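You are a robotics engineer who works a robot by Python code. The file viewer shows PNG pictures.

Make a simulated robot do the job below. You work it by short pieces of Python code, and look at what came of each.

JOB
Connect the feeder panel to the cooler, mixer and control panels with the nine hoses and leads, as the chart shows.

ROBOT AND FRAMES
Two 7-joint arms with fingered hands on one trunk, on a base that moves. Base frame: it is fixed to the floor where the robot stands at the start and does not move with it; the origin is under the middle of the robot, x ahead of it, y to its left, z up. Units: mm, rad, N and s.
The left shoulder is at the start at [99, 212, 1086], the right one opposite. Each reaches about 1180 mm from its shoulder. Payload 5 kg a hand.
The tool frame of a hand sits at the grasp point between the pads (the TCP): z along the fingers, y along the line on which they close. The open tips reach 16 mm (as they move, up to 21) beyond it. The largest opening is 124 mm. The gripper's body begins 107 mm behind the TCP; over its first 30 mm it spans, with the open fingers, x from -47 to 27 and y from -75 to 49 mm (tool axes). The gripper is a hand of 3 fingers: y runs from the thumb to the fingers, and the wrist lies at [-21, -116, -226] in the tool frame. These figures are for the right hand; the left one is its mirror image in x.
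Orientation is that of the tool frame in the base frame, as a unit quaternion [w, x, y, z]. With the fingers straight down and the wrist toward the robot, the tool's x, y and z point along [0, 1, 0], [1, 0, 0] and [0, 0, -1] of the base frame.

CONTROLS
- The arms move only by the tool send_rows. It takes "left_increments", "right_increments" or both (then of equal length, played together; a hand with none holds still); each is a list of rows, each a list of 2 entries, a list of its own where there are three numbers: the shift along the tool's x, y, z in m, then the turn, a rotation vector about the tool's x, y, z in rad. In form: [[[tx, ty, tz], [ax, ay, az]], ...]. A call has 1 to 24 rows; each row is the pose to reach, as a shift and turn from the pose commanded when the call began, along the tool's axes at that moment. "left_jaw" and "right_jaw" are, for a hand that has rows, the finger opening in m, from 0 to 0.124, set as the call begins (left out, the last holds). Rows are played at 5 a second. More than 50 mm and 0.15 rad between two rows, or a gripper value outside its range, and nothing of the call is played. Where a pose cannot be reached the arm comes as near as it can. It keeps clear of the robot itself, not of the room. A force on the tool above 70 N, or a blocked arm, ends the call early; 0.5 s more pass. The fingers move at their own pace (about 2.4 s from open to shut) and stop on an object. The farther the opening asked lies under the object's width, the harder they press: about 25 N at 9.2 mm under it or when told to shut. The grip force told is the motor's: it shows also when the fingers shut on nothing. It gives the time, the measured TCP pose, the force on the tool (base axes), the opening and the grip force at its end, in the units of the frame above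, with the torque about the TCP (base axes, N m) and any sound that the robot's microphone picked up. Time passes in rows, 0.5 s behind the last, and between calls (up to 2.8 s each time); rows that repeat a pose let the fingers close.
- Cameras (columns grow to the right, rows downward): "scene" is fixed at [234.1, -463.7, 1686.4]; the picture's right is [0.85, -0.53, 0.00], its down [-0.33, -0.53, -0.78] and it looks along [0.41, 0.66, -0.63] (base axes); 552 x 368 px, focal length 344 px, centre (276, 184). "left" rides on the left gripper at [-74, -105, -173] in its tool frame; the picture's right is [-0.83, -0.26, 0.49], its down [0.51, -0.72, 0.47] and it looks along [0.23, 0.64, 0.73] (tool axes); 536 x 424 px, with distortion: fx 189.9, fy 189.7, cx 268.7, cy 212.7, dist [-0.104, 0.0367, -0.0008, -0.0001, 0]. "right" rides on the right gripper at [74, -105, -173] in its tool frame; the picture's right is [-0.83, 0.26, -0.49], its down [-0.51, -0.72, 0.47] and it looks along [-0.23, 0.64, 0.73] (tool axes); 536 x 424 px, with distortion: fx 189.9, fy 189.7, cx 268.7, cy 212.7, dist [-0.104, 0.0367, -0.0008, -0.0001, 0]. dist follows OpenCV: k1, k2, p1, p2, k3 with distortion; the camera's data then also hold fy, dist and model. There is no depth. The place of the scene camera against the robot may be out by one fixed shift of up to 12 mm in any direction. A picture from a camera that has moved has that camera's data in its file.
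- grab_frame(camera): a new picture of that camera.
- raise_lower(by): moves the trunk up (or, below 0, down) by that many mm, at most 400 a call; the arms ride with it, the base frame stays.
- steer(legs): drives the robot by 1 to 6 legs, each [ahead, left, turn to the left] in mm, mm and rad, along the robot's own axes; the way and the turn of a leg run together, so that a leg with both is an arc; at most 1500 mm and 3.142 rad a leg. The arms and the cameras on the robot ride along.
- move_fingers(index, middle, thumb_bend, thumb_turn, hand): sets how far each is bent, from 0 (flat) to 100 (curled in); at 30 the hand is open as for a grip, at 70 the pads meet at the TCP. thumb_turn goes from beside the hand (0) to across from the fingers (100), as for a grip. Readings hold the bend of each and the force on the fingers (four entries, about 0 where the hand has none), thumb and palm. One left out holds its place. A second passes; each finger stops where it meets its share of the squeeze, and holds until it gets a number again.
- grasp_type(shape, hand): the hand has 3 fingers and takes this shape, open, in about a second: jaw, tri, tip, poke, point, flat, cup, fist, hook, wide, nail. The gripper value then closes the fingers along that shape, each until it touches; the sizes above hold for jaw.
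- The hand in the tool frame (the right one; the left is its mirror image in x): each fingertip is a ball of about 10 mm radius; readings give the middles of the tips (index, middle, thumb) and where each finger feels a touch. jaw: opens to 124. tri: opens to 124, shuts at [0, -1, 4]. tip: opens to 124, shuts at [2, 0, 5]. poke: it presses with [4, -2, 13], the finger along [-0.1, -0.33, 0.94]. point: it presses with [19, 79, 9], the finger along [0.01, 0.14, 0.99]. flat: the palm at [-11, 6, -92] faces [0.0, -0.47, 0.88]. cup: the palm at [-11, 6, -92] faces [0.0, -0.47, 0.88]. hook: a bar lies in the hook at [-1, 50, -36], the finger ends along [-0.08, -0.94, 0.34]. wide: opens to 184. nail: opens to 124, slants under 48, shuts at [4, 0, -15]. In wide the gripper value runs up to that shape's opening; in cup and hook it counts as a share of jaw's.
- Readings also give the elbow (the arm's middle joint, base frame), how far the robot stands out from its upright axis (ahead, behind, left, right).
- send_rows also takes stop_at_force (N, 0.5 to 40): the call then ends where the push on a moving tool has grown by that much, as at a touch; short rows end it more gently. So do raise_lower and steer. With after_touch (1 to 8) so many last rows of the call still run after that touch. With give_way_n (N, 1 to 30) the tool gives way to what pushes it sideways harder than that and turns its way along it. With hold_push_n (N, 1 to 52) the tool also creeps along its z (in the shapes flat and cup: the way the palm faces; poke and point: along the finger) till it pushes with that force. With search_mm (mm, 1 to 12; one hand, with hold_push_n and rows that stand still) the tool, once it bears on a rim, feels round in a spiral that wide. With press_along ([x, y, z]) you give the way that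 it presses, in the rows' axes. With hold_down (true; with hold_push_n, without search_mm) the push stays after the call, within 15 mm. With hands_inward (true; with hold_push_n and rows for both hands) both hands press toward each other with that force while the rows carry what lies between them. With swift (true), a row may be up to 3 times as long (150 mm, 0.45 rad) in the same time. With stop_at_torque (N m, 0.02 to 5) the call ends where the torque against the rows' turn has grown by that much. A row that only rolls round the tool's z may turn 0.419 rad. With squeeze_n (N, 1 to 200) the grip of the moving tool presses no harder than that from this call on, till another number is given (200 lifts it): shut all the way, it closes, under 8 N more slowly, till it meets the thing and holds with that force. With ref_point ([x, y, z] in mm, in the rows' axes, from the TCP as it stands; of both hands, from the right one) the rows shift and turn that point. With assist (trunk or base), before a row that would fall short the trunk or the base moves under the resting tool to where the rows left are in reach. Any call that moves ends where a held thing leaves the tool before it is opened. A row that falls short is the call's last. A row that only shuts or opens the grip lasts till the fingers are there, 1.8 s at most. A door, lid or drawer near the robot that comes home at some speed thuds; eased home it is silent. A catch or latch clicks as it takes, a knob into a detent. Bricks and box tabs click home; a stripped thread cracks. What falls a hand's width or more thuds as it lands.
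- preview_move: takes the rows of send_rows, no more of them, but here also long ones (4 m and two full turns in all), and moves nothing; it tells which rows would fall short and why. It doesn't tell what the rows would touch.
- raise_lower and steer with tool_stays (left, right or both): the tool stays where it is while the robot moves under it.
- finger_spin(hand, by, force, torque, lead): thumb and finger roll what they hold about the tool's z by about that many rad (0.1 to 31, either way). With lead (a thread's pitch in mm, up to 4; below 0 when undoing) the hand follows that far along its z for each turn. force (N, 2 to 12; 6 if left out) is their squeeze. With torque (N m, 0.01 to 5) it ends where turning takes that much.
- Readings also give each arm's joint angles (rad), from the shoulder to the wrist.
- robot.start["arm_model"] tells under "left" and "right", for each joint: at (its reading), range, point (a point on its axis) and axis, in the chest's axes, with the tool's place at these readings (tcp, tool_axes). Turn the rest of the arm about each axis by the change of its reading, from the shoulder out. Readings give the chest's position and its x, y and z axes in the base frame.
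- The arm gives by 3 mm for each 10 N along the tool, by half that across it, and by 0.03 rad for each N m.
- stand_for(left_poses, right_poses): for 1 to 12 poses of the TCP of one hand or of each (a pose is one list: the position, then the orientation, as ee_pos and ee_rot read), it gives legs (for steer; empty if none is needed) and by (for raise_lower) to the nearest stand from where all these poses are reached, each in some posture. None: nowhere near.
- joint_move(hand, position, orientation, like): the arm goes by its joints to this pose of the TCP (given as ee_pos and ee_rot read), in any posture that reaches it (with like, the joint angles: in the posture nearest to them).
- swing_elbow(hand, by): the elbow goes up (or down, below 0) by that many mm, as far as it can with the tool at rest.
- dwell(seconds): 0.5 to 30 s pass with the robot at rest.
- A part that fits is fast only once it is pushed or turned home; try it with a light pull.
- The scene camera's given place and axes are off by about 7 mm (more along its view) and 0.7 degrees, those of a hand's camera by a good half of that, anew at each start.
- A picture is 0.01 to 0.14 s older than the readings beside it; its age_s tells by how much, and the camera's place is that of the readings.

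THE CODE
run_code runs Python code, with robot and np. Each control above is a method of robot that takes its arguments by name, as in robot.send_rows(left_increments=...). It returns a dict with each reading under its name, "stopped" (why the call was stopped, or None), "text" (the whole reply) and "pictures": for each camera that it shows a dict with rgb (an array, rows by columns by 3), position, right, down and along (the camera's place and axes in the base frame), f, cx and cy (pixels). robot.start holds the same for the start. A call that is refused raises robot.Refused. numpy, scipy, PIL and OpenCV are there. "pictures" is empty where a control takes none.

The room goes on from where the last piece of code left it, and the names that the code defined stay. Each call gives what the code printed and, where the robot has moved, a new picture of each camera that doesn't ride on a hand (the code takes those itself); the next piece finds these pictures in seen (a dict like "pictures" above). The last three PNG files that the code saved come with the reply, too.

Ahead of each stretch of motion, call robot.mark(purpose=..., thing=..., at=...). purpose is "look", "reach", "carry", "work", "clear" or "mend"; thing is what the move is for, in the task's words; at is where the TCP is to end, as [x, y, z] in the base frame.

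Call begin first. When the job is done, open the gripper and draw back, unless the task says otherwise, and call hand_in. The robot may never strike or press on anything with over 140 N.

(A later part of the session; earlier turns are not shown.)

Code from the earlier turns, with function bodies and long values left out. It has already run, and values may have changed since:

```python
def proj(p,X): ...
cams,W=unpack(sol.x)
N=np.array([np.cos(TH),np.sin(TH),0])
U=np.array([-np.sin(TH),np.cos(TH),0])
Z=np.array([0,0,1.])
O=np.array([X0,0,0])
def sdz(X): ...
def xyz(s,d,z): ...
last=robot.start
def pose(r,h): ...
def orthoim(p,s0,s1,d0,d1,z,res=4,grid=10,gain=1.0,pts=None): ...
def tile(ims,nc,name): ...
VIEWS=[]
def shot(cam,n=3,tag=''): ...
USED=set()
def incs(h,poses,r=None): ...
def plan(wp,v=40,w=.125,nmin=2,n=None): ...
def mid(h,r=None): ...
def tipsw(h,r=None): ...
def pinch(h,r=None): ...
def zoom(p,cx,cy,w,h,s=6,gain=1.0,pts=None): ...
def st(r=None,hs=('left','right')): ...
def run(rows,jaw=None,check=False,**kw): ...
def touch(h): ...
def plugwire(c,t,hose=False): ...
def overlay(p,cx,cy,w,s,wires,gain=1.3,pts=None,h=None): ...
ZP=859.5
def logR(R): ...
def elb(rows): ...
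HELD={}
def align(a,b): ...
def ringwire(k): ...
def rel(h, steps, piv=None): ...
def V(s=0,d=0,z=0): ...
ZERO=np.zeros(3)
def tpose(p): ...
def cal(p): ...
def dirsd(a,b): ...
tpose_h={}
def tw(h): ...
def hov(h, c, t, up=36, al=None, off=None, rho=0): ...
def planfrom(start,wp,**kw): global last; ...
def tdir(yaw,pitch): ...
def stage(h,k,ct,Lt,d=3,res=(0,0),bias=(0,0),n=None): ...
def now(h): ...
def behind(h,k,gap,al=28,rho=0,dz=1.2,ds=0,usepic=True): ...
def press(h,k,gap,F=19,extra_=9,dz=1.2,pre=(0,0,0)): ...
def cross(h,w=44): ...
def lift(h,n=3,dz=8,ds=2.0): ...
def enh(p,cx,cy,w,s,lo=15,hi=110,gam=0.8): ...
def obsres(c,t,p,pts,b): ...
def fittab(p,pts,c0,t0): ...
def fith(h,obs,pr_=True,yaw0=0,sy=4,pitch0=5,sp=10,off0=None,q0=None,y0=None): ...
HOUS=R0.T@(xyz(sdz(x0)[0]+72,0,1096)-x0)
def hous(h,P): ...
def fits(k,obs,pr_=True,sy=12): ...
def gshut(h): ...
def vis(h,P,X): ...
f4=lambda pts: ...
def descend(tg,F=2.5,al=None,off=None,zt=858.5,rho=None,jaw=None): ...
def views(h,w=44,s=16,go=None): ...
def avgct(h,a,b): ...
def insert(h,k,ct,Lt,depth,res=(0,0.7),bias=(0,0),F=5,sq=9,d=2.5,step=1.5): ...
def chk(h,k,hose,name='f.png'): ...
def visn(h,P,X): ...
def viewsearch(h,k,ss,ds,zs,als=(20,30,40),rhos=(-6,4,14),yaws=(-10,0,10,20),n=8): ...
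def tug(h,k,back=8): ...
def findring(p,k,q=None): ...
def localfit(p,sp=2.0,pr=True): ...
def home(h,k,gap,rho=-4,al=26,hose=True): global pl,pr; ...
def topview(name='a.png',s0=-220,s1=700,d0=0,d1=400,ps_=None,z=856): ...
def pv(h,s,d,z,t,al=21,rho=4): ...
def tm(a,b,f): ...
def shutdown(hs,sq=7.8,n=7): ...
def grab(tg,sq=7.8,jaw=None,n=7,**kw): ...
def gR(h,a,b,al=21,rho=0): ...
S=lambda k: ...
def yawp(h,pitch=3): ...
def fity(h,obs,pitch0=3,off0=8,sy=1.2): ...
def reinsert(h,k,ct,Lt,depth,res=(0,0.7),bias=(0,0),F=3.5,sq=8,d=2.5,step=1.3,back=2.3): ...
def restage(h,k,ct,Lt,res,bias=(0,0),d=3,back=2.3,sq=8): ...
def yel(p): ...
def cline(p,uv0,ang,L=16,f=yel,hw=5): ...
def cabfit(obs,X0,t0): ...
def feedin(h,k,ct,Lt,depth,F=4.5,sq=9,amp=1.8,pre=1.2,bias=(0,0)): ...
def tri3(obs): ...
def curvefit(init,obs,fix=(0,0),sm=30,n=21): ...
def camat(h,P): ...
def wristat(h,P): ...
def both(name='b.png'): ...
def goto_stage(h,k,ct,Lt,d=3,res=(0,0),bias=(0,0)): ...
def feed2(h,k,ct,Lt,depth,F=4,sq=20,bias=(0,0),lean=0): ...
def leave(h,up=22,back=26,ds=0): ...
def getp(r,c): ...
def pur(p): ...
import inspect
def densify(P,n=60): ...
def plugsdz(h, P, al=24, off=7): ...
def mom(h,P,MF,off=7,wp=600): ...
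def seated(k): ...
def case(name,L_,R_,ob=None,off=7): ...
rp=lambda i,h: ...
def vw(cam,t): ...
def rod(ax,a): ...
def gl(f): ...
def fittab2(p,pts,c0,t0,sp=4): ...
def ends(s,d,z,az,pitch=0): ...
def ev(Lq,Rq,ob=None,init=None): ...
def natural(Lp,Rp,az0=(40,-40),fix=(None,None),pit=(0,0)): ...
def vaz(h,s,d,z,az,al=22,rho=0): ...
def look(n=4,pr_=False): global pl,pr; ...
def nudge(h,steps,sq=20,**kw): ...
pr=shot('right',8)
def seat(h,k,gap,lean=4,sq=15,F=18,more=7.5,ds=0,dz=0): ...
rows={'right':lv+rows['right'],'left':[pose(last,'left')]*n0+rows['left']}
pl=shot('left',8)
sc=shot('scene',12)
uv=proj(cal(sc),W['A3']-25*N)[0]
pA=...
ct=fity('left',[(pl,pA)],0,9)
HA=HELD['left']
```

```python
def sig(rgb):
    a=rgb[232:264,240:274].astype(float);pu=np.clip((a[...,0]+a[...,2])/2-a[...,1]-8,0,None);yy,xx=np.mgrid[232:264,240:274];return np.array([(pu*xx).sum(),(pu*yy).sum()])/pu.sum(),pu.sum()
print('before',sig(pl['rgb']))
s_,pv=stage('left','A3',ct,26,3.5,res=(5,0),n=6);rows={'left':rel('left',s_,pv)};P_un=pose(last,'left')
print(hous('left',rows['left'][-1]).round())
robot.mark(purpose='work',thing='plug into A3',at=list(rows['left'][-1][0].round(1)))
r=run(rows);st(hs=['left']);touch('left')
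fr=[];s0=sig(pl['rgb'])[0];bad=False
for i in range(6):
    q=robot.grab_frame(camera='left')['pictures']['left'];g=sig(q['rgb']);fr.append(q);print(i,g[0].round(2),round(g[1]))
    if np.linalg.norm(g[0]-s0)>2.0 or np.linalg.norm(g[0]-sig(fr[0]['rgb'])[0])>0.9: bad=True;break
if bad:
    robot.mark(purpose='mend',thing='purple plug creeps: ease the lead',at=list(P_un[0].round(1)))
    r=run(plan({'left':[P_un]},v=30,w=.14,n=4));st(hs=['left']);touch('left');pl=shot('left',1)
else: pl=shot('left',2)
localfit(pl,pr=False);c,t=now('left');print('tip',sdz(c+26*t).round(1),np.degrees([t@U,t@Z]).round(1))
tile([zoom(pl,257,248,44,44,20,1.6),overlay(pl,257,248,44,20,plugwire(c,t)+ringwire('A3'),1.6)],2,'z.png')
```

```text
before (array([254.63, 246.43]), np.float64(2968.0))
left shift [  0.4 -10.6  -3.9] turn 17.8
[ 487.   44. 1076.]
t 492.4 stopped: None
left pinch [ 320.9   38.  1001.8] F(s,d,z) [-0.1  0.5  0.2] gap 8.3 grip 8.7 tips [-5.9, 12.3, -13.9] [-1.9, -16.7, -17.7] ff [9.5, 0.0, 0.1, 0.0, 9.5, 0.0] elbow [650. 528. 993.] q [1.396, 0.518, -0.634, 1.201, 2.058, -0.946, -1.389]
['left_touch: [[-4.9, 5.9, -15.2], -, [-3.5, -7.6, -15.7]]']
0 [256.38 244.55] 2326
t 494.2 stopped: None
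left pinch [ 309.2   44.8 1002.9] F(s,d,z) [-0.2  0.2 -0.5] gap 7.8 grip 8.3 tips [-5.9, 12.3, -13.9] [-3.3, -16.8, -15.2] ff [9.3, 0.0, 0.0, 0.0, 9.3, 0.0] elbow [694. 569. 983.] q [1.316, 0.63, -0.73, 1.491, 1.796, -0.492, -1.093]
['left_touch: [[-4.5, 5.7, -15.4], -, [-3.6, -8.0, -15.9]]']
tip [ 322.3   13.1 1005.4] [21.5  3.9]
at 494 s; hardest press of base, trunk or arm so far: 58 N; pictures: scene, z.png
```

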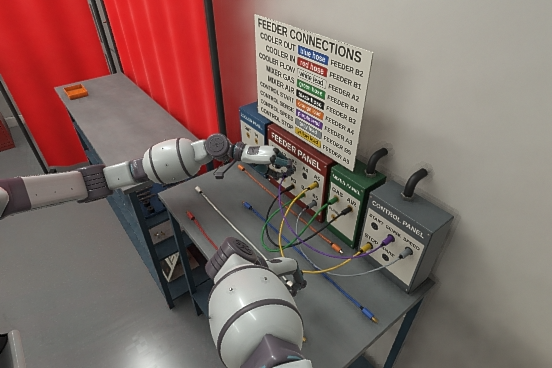

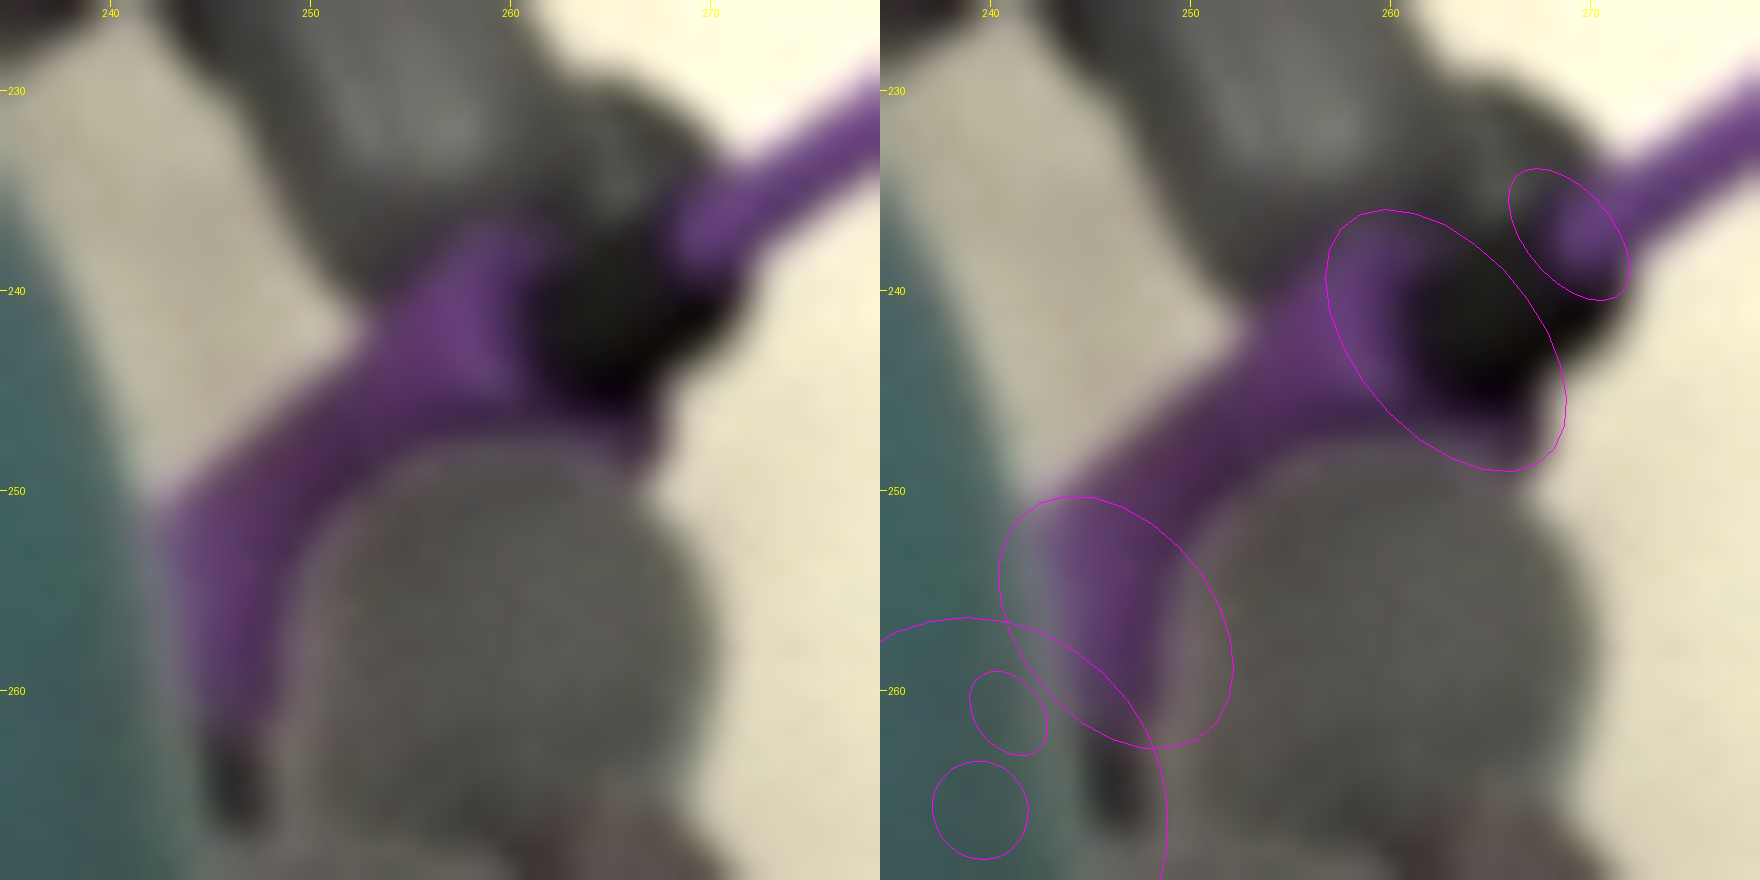

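```python
q=dict(fr[0]);q['cam']='left';q['tag']='';q['read']=dict(pl['read'])
try:
    keep=dict(tpose_h);localfit(q);x,R=tpose(q);c,t=x+R@HA[0],R@HA[1];print('tip',sdz(c+26*t).round(1),np.degrees([t@U,t@Z]).round(1),sdz(x+R@mid('left')))
    tile([zoom(q,257,248,44,44,20,1.6),overlay(q,257,248,44,20,plugwire(c,t)+ringwire('A3'),1.6)],2,'z.png')
finally: tpose_h.update(keep)
```

```text
left dv [-0.15  0.61 -0.17  0.38  0.34 -0.28] cost 0.8 {'A1': (1.0, [0.0, 0.1]), 'B2': (1.0, [0.1, -0.1]), 'PURGE': (1.0, [0.1, -0.0]), 'A2': (np.float64(0.6), [-0.1, 0.1]), 'B3': (np.float64(0.8), [-0.1, -0.1]), 'B4': (np.float64(0.8), [-0.1, -0.0]), 'B5': (np.float64(0.9), [-0.1, 0.1])}
tip [ 322.3    4.  1001.1] [ 5.1 -0.2] [ 319.97   37.66 1001.07]
at 494 s; hardest press of base, trunk or arm so far: 58 N; pictures: z.png
```

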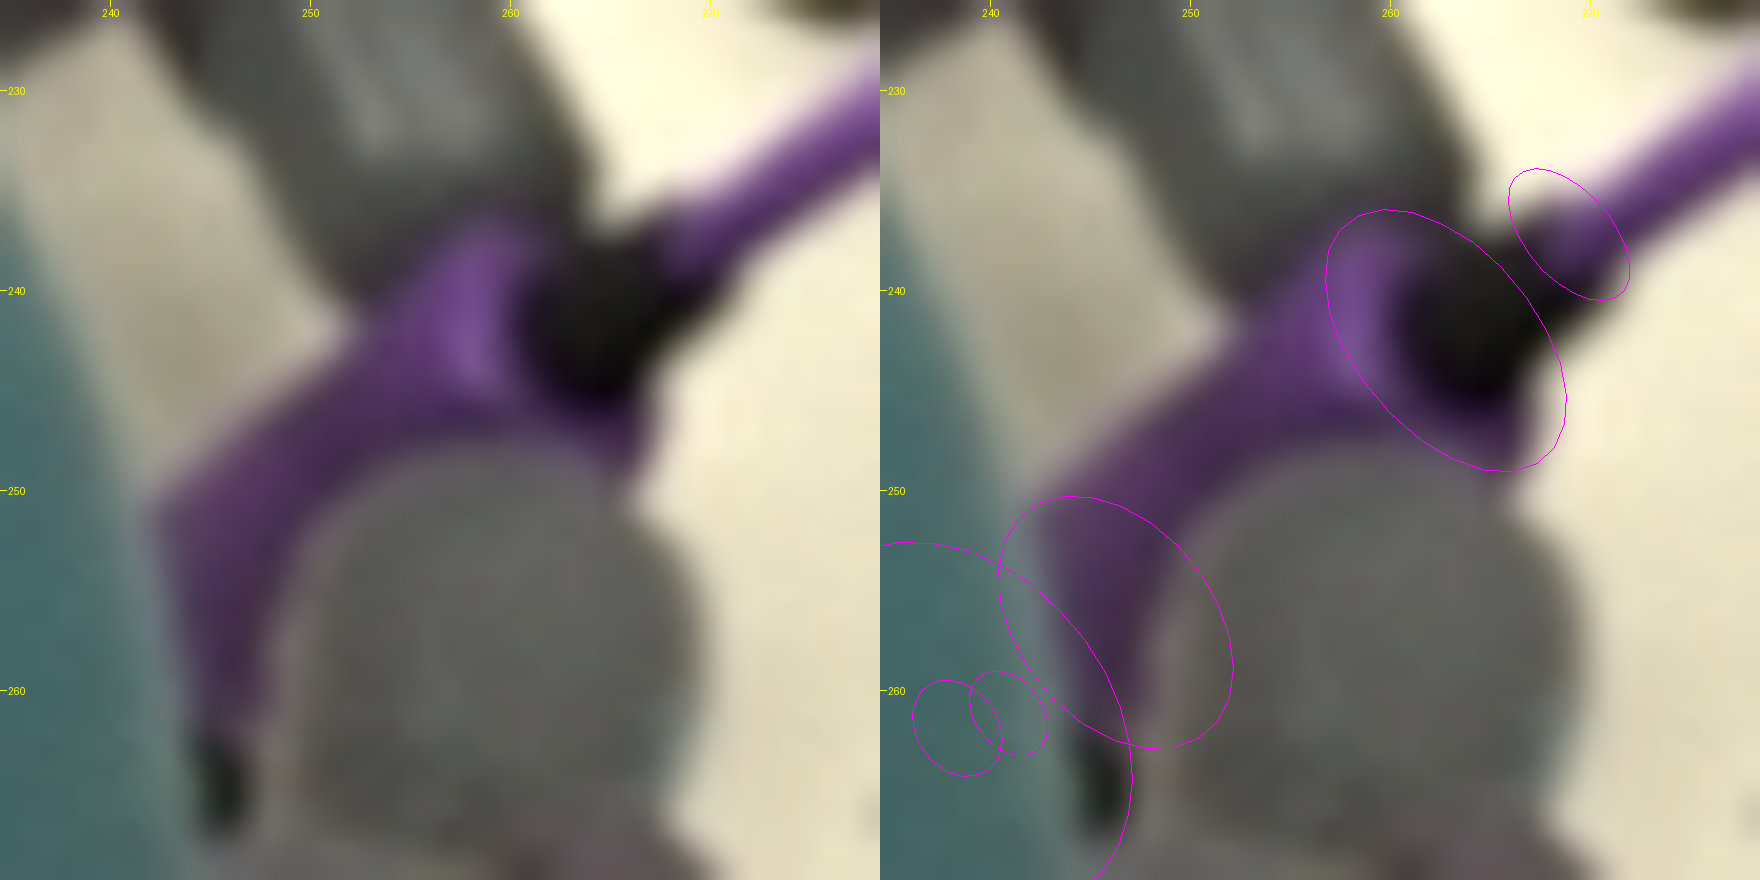

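```python
pB=[('edge',(249.5,244.25)),('edge',(244,248.4)),('F',(245.6,262.4)),('R',(259,236)),('R',(267.4,246)),('R',(266.25,249.75)),(-25,(268.75,237.4))]
plU=pl;pl=q;ctq=fity('left',[(q,pB)],2,8);print('loaded tip',sdz(ctq[0]+26*ctq[1]));HB=HELD['left'];pl=plU
ct=now('left');print(sdz(ct[0]+26*ct[1]))
```

```text
yaw prior 3.9
left pitch,yaw,off,dy,dz [ 4.2   2.74  8.42 -0.31 -1.36] bias [-0.    0.08] cost 4.1 
  tip(27) [ 322.67    2.35 1002.22] +- [1.07 0.85 0.69] dir(s,z) deg [5.44 1.15] tool c,t [  3.33  -1.07 -11.85] [0.95 0.05 0.31]
loaded tip [ 322.58    3.35 1002.2 ]
[ 322.72   12.67 1006.55]
at 494 s; hardest press of base, trunk or arm so far: 58 N; pictures: none, as the robot has not moved
```

```python
t_=.35*HA[1]+.65*HB[1];HELD['left']=(.35*HA[0]+.65*HB[0],t_/np.linalg.norm(t_));ct=now('left')
s_,pv=stage('left','A3',ct,26,3.0,res=(4,0),bias=(0,.5),n=6);rows={'left':rel('left',s_,pv)}
robot.mark(purpose='work',thing='plug into A3',at=list(rows['left'][-1][0].round(1)))
r=run(rows);st(hs=['left']);touch('left')
pl=shot('left',1);localfit(pl,pr=False);plS=pl
tz=np.mean([t[2] for t in last['left_touch'] if t is not None])
if tz<-13.5:
    NMAX=2;r=feed2('left','A3',now('left'),26,6,F=4,sq=20)
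ws=[plugwire(W['A3']-N*(26-dep),N)[1] for dep in (0,4)]
tile([zoom(plS,257,248,44,44,14,1.6),overlay(pl,257,248,44,14,ws+ringwire('A3'),1.6),overlay(pl,257,248,44,14,plugwire(*now('left'))+ringwire('A3'),1.6)],3,'z.png')
```

```text
left shift [-0.1 -9.8 -3.3] turn 18.9
t 495.8 stopped: None
left pinch [ 318.9   36.2 1002.5] F(s,d,z) [ 0.2  0.8 -0.3] gap 7.8 grip 8.8 tips [-5.9, 12.3, -13.9] [-3.0, -16.2, -15.8] ff [9.9, 0.1, 0.0, 0.0, 9.9, 0.1] elbow [647. 519. 999.] q [1.417, 0.513, -0.651, 1.173, 2.075, -0.97, -1.396]
['left_touch: [[-5.1, 7.4, -15.0], -, [-3.8, -7.8, -15.5]]']
tip [ 320.4    1.4 1002. ] shift [2.  0.  0.4]
housing [ 488.   32. 1078.]
>> stopped in row 6 (left hand): the force on the tool changed by as much as was asked; the commanded pose now lies on the row's line, as far along as the tool got
t 498.0 stopped: stopped in row 6 (left hand): the force on the tool changed by as much as was asked; the commanded pose now lies on the row's line, as far along as the tool got
left pinch [ 321.5   31.6 1003.9] F(s,d,z) [ 0.5  0.9 -1.9] gap 8.0 grip 17.6 tips [-5.9, 12.3, -13.9] [-3.2, -15.9, -17.0] ff [15.3, 0.1, 0.0, 0.1, 16.6, 0.0] elbow [ 642.  521. 1002.] q [1.426, 0.506, -0.649, 1.152, 2.073, -0.981, -1.401]
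['left_touch: [[-6.2, 6.6, -14.2], -, [-4.7, -8.7, -15.4]]']
[[314.2, 31.8, 1008.6], [326.3, 32.4, 999.0]]
left 7 sockets; pinch pic [ 320.8   30.8 1003.6] read [ 321.5   31.6 1003.9]
right 5 sockets; pinch pic [-10.3 294.3 914.6] read [ -9.8 294.5 915.2]
tip if unslipped [ 322.4   -3.5 1002.9]
at 498 s; hardest press of base, trunk or arm so far: 58 N; pictures: scene, z.png
```

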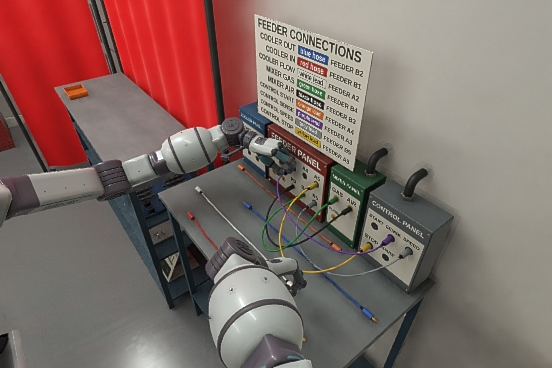

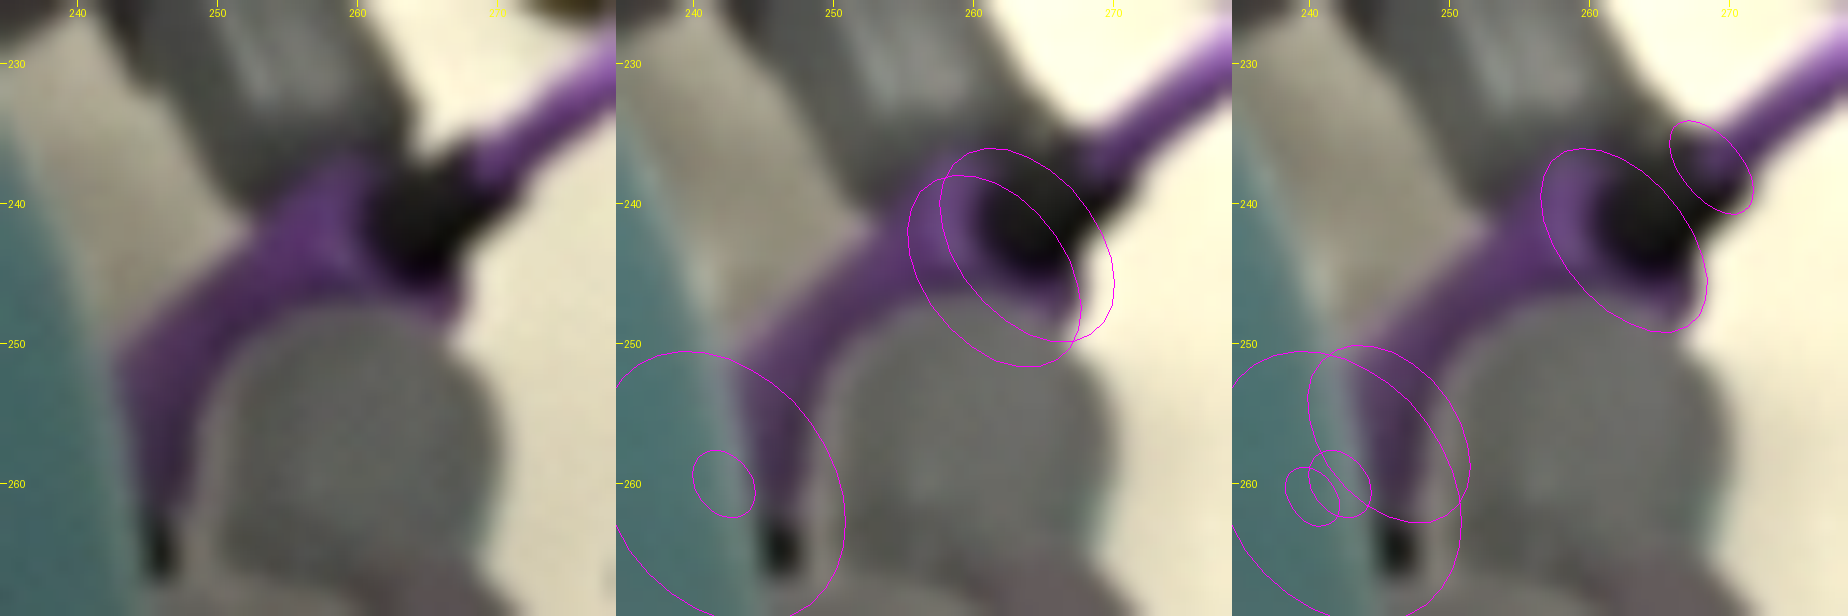

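```python
def seat2(h,k,gap,turn=(0,0),ds=0,dz=0,sq=25,F=21,more=6):
    # turn: wanted change of the plug's (yaw,pitch) in degrees, about the socket mouth
    n=int(np.ceil((gap+more)/1.6));dr=logR(align(N,tdir(*turn)));piv=pose(last,h)[0]+(W[k]-tpose_h[h][0])
    steps=[(V(ds*min(1,i/2),-1.6*i,dz*min(1,i/2)),dr*min(1,i/3)) for i in range(1,n+1)]
    robot.mark(purpose='work',thing=f'press plug home in {k}',at=list((pose(last,h)[0]+gap*N).round(1)))
    r=run({h:rel(h,steps,piv)},jaw={h:0},squeeze_n=sq,stop_at_force=F);st(hs=[h]);touch(h);print(sdz(O+np.array(r[h+'_wrist_torque'])).round(2),tw(h).round(1).tolist());return 'snap' in r['text']
c,t=now('left');print(np.degrees([t@U,t@Z]))
ok=seat2('left','A3',7.5,turn=(-3,0),dz=-.7,sq=25,F=22,more=6);print(ok)
NMAX=4;look(4)
ws=[plugwire(W['A3']-N*(26-dep),N)[1] for dep in (4,11)]
tile([zoom(pl,257,248,44,44,14,1.6),overlay(pl,257,248,44,14,ws+ringwire('A3'),1.6)],3,'z.png')
```

```text
[ 4.22 -0.13]
>> heard: snap
t 500.3 stopped: None
left pinch [ 322.7   24.  1003. ] F(s,d,z) [ 5.  18.3 -3. ] gap 7.1 grip 25.2 tips [-10.7, 11.9, -14.2] [-4.0, -15.6, -18.0] ff [19.4, 20.5, 0.0, 0.0, 25.7, 0.0] elbow [ 625.  504. 1008.] q [1.461, 0.464, -0.63, 1.044, 2.098, -1.072, -1.485]
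['left_touch: [[-12.2, 5.7, -14.8], [24.9, 29.3, -33.9], [-4.5, -8.6, -16.0]]']
[-0.92  0.    0.26] [[315.2, 27.8, 1006.4], [320.8, -1.7, 1043.8], [328.2, 21.6, 998.8]]
True
left 6 sockets; pinch pic [ 324.    24.2 1002.9] read [ 322.7   24.  1003. ]
right 6 sockets; pinch pic [-10.2 295.2 915.9] read [ -9.8 296.4 916.1]
at 500 s; hardest press of base, trunk or arm so far: 58 N; pictures: scene, z.png
```

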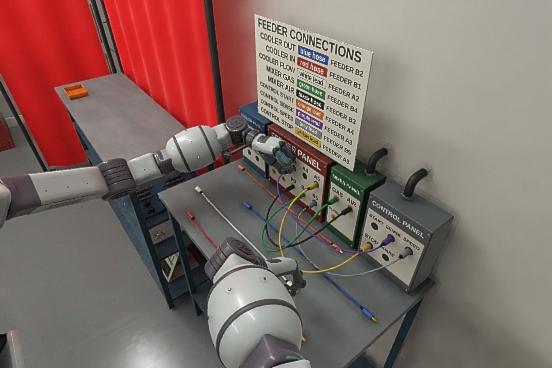

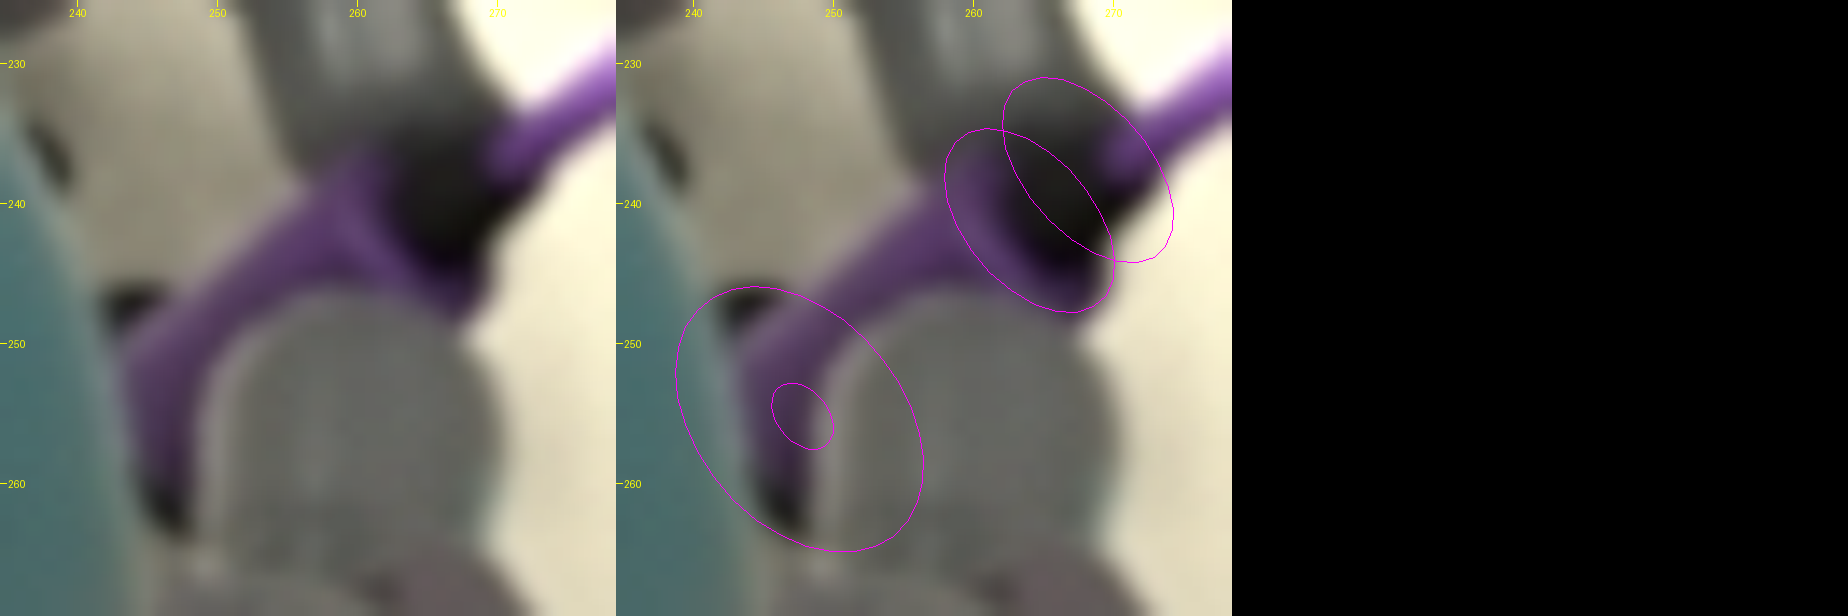

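```python
tug('left','A3');touch('left');USED.add('A3') if isinstance(USED,set) else USED.append('A3')
sc=shot('scene',8);localfit(sc,pr=False)
tile([orthoim(cal(sc),400,700,0,260,858,res=4,grid=20,gain=1.3)],1,'a.png')
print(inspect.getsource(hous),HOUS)
# stored views that show the orange left plug well
for i,v in enumerate(VIEWS):
    if v['cam']=='left' and 'socks' in v and v['read']['t']>350:
        uv=proj(cal(v),xyz(611,37,859.5))[0];dd=np.linalg.norm(cal(v)['position']-xyz(611,37,859.5))
        if 10<uv[0]<526 and 10<uv[1]<414: print(i,v['read']['t'],uv.round(),round(dd))
```

```text
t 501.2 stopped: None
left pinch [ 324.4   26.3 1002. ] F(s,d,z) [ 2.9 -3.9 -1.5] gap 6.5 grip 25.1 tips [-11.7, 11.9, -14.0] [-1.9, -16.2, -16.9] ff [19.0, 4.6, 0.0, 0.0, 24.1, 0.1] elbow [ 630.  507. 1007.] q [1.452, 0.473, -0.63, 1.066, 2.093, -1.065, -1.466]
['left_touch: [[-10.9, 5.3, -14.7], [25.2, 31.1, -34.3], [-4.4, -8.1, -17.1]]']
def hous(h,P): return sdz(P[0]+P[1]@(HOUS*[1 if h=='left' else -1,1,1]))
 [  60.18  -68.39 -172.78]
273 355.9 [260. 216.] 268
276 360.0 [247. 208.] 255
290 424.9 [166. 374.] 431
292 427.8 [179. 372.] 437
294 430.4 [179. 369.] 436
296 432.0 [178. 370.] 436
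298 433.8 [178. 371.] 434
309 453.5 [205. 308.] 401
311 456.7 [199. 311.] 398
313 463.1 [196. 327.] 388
at 501 s; hardest press of base, trunk or arm so far: 58 N; pictures: scene, a.png
```

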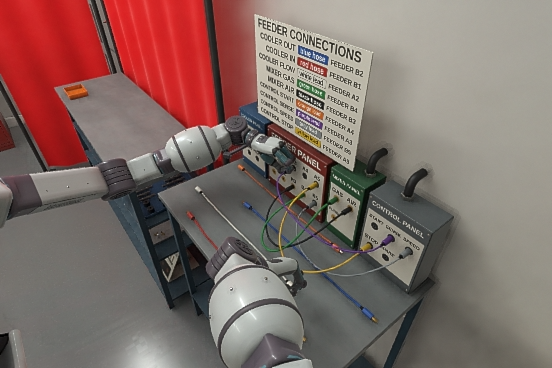

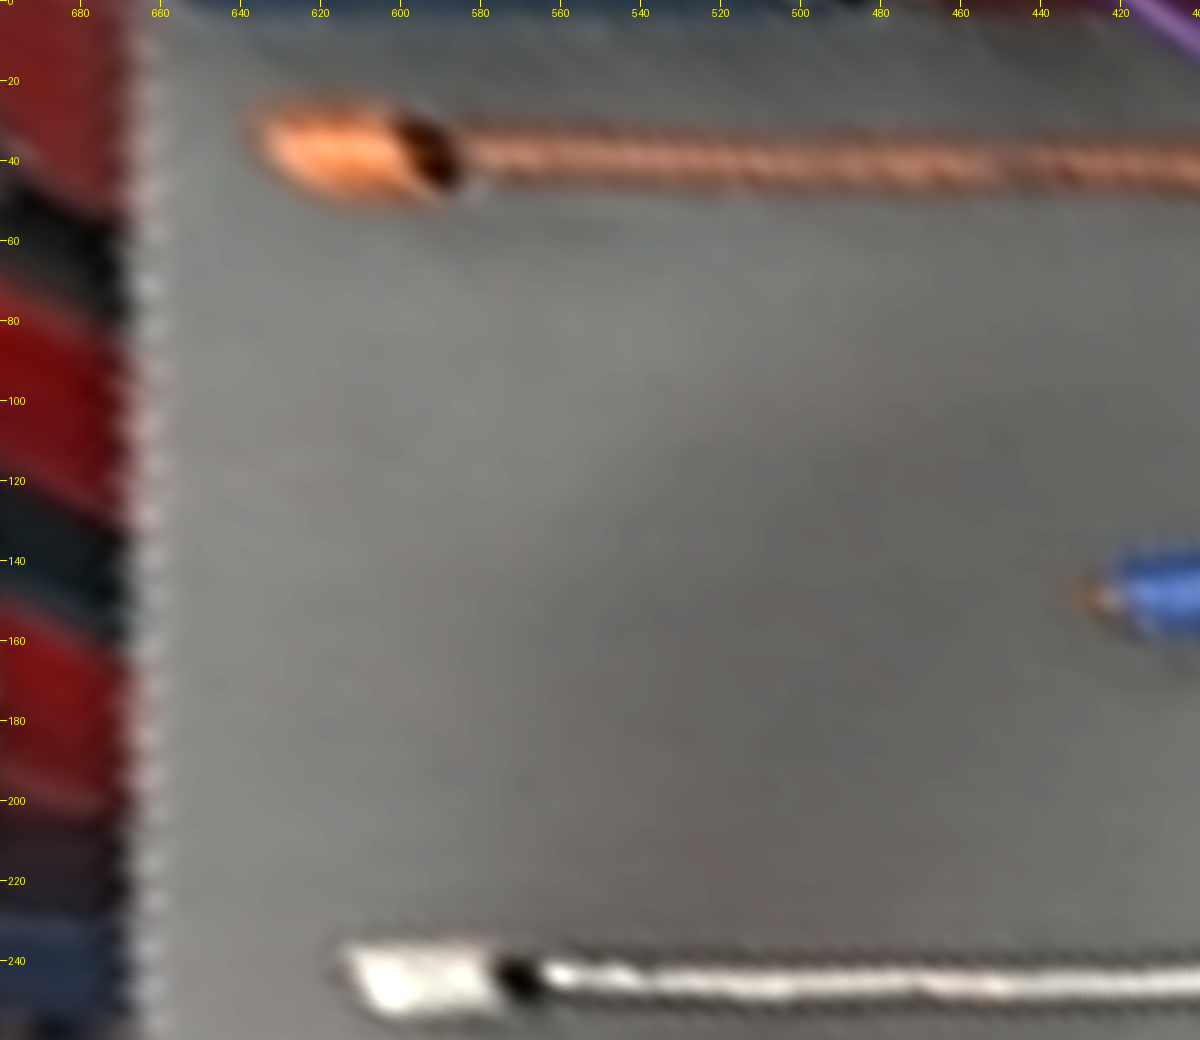

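```python
AL=24
lv=rel('left',[(V(0,1.5,0),ZERO),(V(2,4,2),ZERO),(V(9,11,9),ZERO),(V(22,24,19),ZERO)])
P=vaz('left',583,24,893,0,45,4)
rows=planfrom({'left':lv[-1]},{'left':[vaz('left',400,95,1035,5,28,28),vaz('left',540,95,975,3,40,8),vaz('left',580,40,915,0,45,4),P]},v=40,w=.13)
rows={'left':lv+rows['left']};elb(rows)
for p,R in rows['left']: print(sdz(p+R@mid('left')).round(),hous('left',(p,R)).round(),sdz(p+R@np.array([25,30,-34])).round(),sdz(p+R@np.array([-74,-105,-173])).round())
print(robot.preview_move(left_increments=incs('left',rows['left']))['text'][:150])
```

```text
left 16 rows; elbow min z [ 661.  526. 1005.] end [ 755.  595. 1025.] margin 0.76
[ 324.   28. 1002.] [ 492.   21. 1077.] [ 322.    2. 1044.] [ 481.  150. 1025.]
[ 326.   30. 1004.] [ 494.   24. 1079.] [ 324.    5. 1046.] [ 483.  152. 1027.]
[ 333.   37. 1011.] [ 501.   31. 1086.] [ 331.   12. 1053.] [ 490.  159. 1034.]
[ 346.   50. 1021.] [ 514.   44. 1096.] [ 344.   25. 1063.] [ 503.  172. 1044.]
[ 352.   55. 1022.] [ 517.   53. 1103.] [ 349.   31. 1064.] [ 507.  180. 1048.]
[ 365.   65. 1024.] [ 524.   69. 1116.] [ 360.   42. 1067.] [ 514.  195. 1056.]
[ 387.   78. 1025.] [ 536.   93. 1131.] [ 378.   57. 1068.] [ 527.  215. 1065.]
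[ 413.   89. 1022.] [ 549.  114. 1142.] [ 400.   69. 1065.] [ 544.  232. 1069.]
[ 444.   96. 1014.] [ 567.  130. 1145.] [ 427.   77. 1056.] [ 567.  244. 1066.]
[ 477.   97. 1001.] [ 587.  139. 1141.] [ 457.   81. 1042.] [ 593.  249. 1057.]
[508.  95. 985.] [ 607.  143. 1132.] [ 485.   80. 1025.] [ 619.  250. 1044.]
[538.  87. 966.] [ 626.  141. 1118.] [ 512.   73. 1005.] [ 644.  244. 1027.]
[560.  70. 943.] [ 641.  129. 1097.] [532.  58. 982.] [ 665.  229. 1003.]
[574.  48. 919.] [ 653.  110. 1072.] [545.  38. 956.] [681. 207. 976.]
[581.  33. 901.] [ 658.   97. 1054.] [552.  24. 938.] [688. 192. 957.]
[583.  26. 891.] [ 660.   90. 1045.] [553.  17. 929.] [690. 185. 948.]
every row is in reach
left fingertips at the last pose, as now bent (base frame): [[725.0, 561.0, 888.0], [701.0, 578.0, 945.0], [727.0, 590.0, 895.0]
at 501 s; hardest press of base, trunk or arm so far: 58 N; pictures: scene
```

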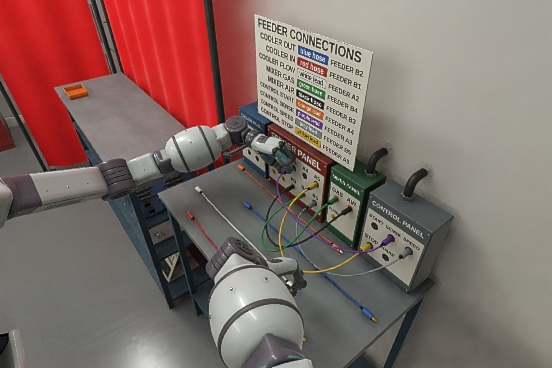

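```python
robot.mark(purpose='clear',thing='purple lead, plug in A3',at=list(lv[-1][0].round(1)))
robot.mark(purpose='reach',thing='orange lead, left plug',at=list(P[0].round(1)))
r=run(rows,jaw={'left':23});st(hs=['left']);print(sdz(tipsw('left')).round(1))
look(4);both();tile([zoom(pl,275,255,110,110,9,1.5)],1,'z.png')
```

```text
t 504.8 stopped: None
left pinch [580.5  25.4 893.1] F(s,d,z) [ 0.5 -0.4  0.2] gap 23.7 grip 0.0 tips [-5.1, 21.0, -14.6] [-2.3, -22.4, -16.8] ff [0.0, 0.0, 0.0, 0.1, 0.0, 0.0] elbow [ 754.  594. 1029.] q [1.367, 0.789, -0.717, 1.199, 1.758, -0.93, -1.868]
[[558.7  25.8 892.9]
 [602.3  25.1 893.4]]
left 4 sockets; pinch pic [581.1  25.3 894.2] read [580.5  25.4 893.1]
right 6 sockets; pinch pic [-10.8 293.6 914.2] read [ -9.2 295.9 914.3]
at 505 s; hardest press of base, trunk or arm so far: 58 N; pictures: scene, b.png, z.png
```

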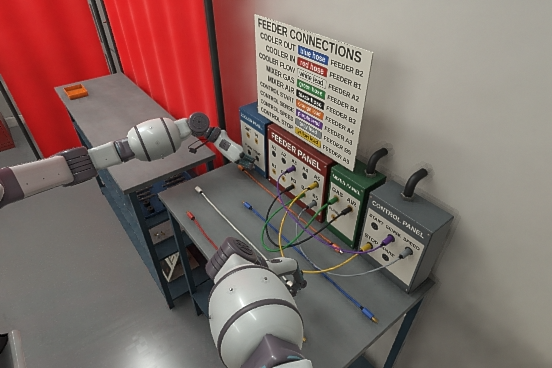

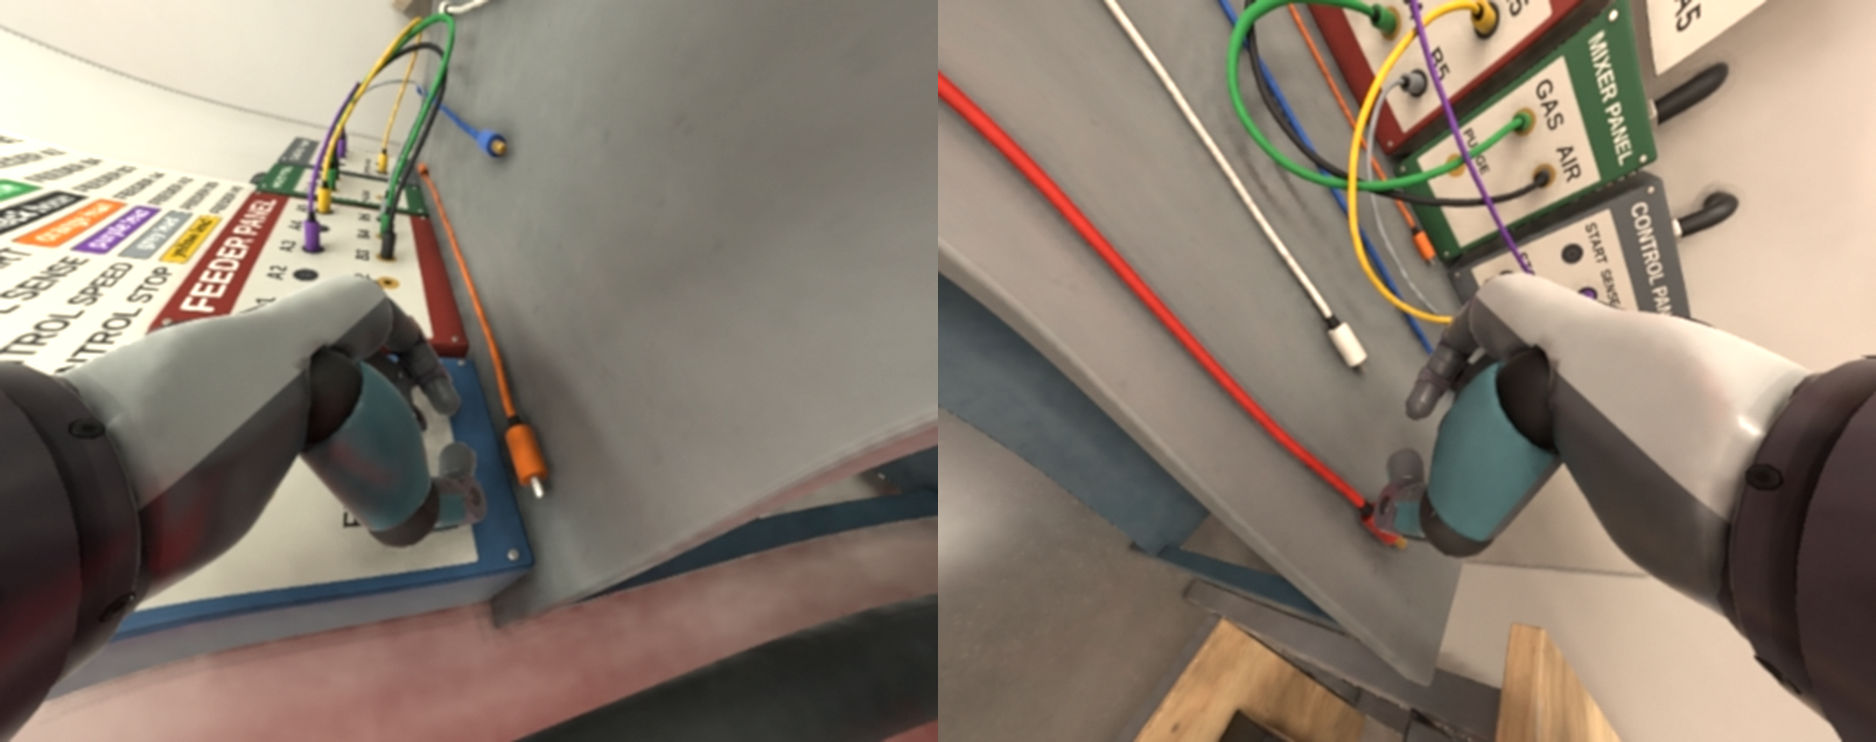

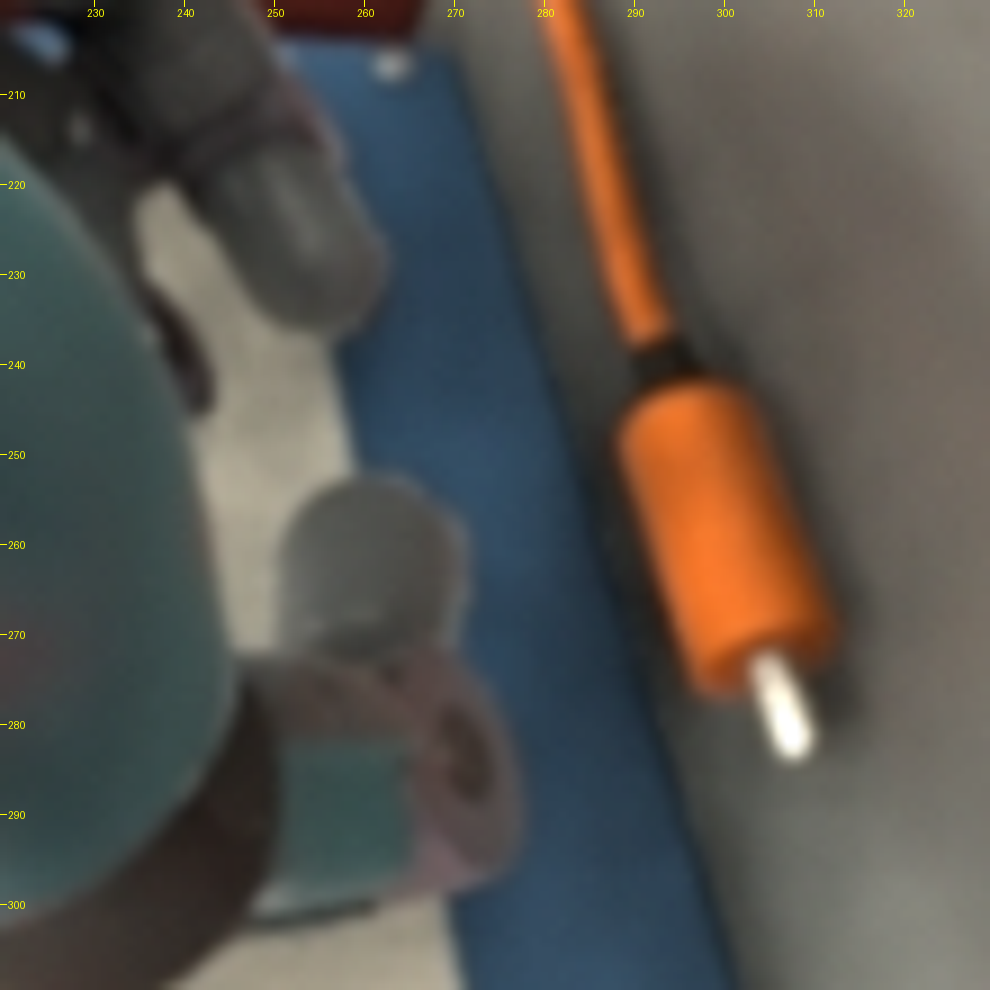

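```python
cO,tO=fittab(pl,[('edge',(290.6,256.2)),('edge',(295,271.7)),('edge',(305.6,249.5)),('edge',(311.2,265)),('R',(296.2,241.9)),(15,(304.5,272.8)),('axis',(307.8,282.3))],xyz(611,37,ZP),dirsd(1,0))
x,R=tpose(pl);g=sdz(x+R@mid('left'));tg=np.array([sdz(cO)[0]-27,14.5,863.5]);e=tg-g;print(e)
steps=[(V(e[0]*f,e[1]*min(1,f*1.5),e[2]*f),ZERO) for f in (.2,.42,.62,.8,.92,1)]
robot.mark(purpose='work',thing='orange lead: draw its plug away from the panel',at=list((pose(last,'left')[0]+V(e[0],e[1]+75,e[2])).round(1)))
r=run({'left':rel('left',steps)},stop_at_force=2.5);st(hs=['left']);touch('left');print(tw('left').round(1))
```

```text
table fit centre [609.15  41.63 859.5 ] dir(s,d) 0.999038661954361 -0.04383779100775917 cost 1.1 [ 0.4  0.9  0.6  0.7 -0.4  0.3  0.3  0.2 -0.1  0.2 -0.1]
[  1.1  -10.81 -30.73]
t 506.8 stopped: None
left pinch [581.   12.8 864.3] F(s,d,z) [ 0.3 -0.2  0. ] gap 23.7 grip 0.1 tips [-5.1, 21.0, -14.6] [-2.3, -22.4, -16.8] ff [0.0, 0.0, 0.1, 0.0, 0.1, 0.0] elbow [ 738.  587. 1015.] q [1.358, 0.744, -0.707, 1.119, 1.761, -0.929, -1.937]
[]
[]
at 507 s; hardest press of base, trunk or arm so far: 58 N; pictures: scene
```

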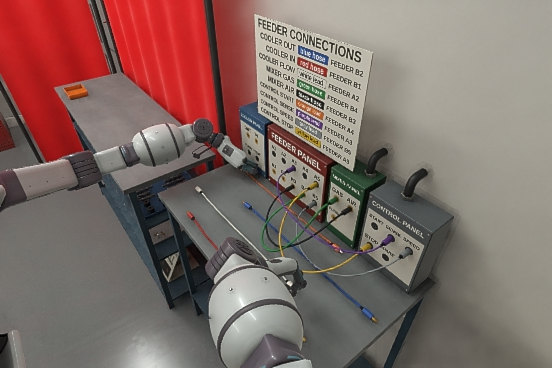

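```python
p0,R0=pose(last,'left');pv=pinch('left')
steps=[(V(-.08*a,a,0),U*np.radians(b)) for a,b in ((6,0),(14,0),(24,2),(36,6),(48,10),(60,14),(70,16),(76,17))]
rk=rel('left',steps,pv);print(np.degrees(np.arcsin(rk[-1][1][:,2]@N)))
P=hov('left',xyz(603,106,ZP),dirsd(1,.03),24,20,7.5,4)
rows=planfrom({'left':rk[-1]},{'left':[vaz('left',575,85,890,8,28,4),vaz('left',585,100,895,50,23,4),P]},v=30,w=.14)
rows={'left':rk+rows['left']};elb(rows)
for p,R in rows['left']: print(sdz(p+R@mid('left')).round(),hous('left',(p,R)).round(),sdz(p+R@np.array([-74,-105,-173])).round())
r=run(rows,check=True);st(hs=['left'])
look(4);both();tile([zoom(pl,275,250,90,90,11,1.5)],1,'z.png')
```

```text
27.06060300735915
left 22 rows; elbow min z [ 746.  595. 1013.] end [ 767.  612. 1023.] margin 0.67
[581.  19. 864.] [ 660.   82. 1016.] [690. 178. 921.]
[580.  27. 864.] [ 659.   90. 1016.] [689. 186. 921.]
[579.  37. 864.] [ 658.   94. 1019.] [689. 194. 926.]
[578.  49. 864.] [ 657.   95. 1022.] [688. 201. 937.]
[577.  61. 864.] [ 656.   96. 1025.] [687. 208. 948.]
[576.  73. 864.] [ 655.   97. 1027.] [686. 214. 958.]
[575.  83. 864.] [ 655.  101. 1028.] [685. 220. 963.]
[575.  89. 864.] [ 654.  104. 1028.] [684. 225. 965.]
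[575.  88. 872.] [ 653.  108. 1036.] [678. 229. 972.]
[575.  88. 881.] [ 651.  114. 1045.] [666. 237. 981.]
[576.  89. 888.] [ 649.  124. 1052.] [647. 248. 989.]
[577.  91. 892.] [ 647.  134. 1055.] [628. 257. 994.]
[579.  93. 893.] [ 644.  143. 1057.] [608. 263. 997.]
[581.  95. 894.] [ 640.  151. 1057.] [589. 267. 999.]
[583.  97. 893.] [ 636.  159. 1057.] [ 569.  267. 1001.]
[585.  99. 893.] [ 630.  166. 1056.] [ 550.  265. 1002.]
[587. 101. 892.] [ 625.  172. 1055.] [ 531.  260. 1002.]
[589. 102. 891.] [ 619.  177. 1054.] [ 514.  252. 1002.]
[591. 103. 889.] [ 613.  181. 1053.] [ 498.  242. 1002.]
[593. 105. 888.] [ 606.  184. 1052.] [ 484.  229. 1002.]
[595. 105. 887.] [ 602.  185. 1051.] [ 476.  220. 1002.]
[596. 106. 886.] [ 600.  185. 1050.] [ 472.  215. 1002.]
t 511.6 stopped: None
left pinch [595.9 108.1 885.3] F(s,d,z) [-0.4  0.9 -0.2] gap 23.7 grip 0.0 tips [-5.1, 21.0, -14.6] [-2.3, -22.4, -16.8] ff [0.0, 0.1, 0.0, 0.0, 0.1, 0.0] elbow [ 766.  618. 1018.] q [1.314, 0.829, -0.822, 1.667, 0.422, -1.335, 0.553]
left 4 sockets; pinch pic [596.2 106.7 885.5] read [595.9 108.1 885.3]
right 6 sockets; pinch pic [-10.7 293.8 914.4] read [ -9.1 296.  914.4]
at 512 s; hardest press of base, trunk or arm so far: 58 N; pictures: scene, b.png, z.png
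```

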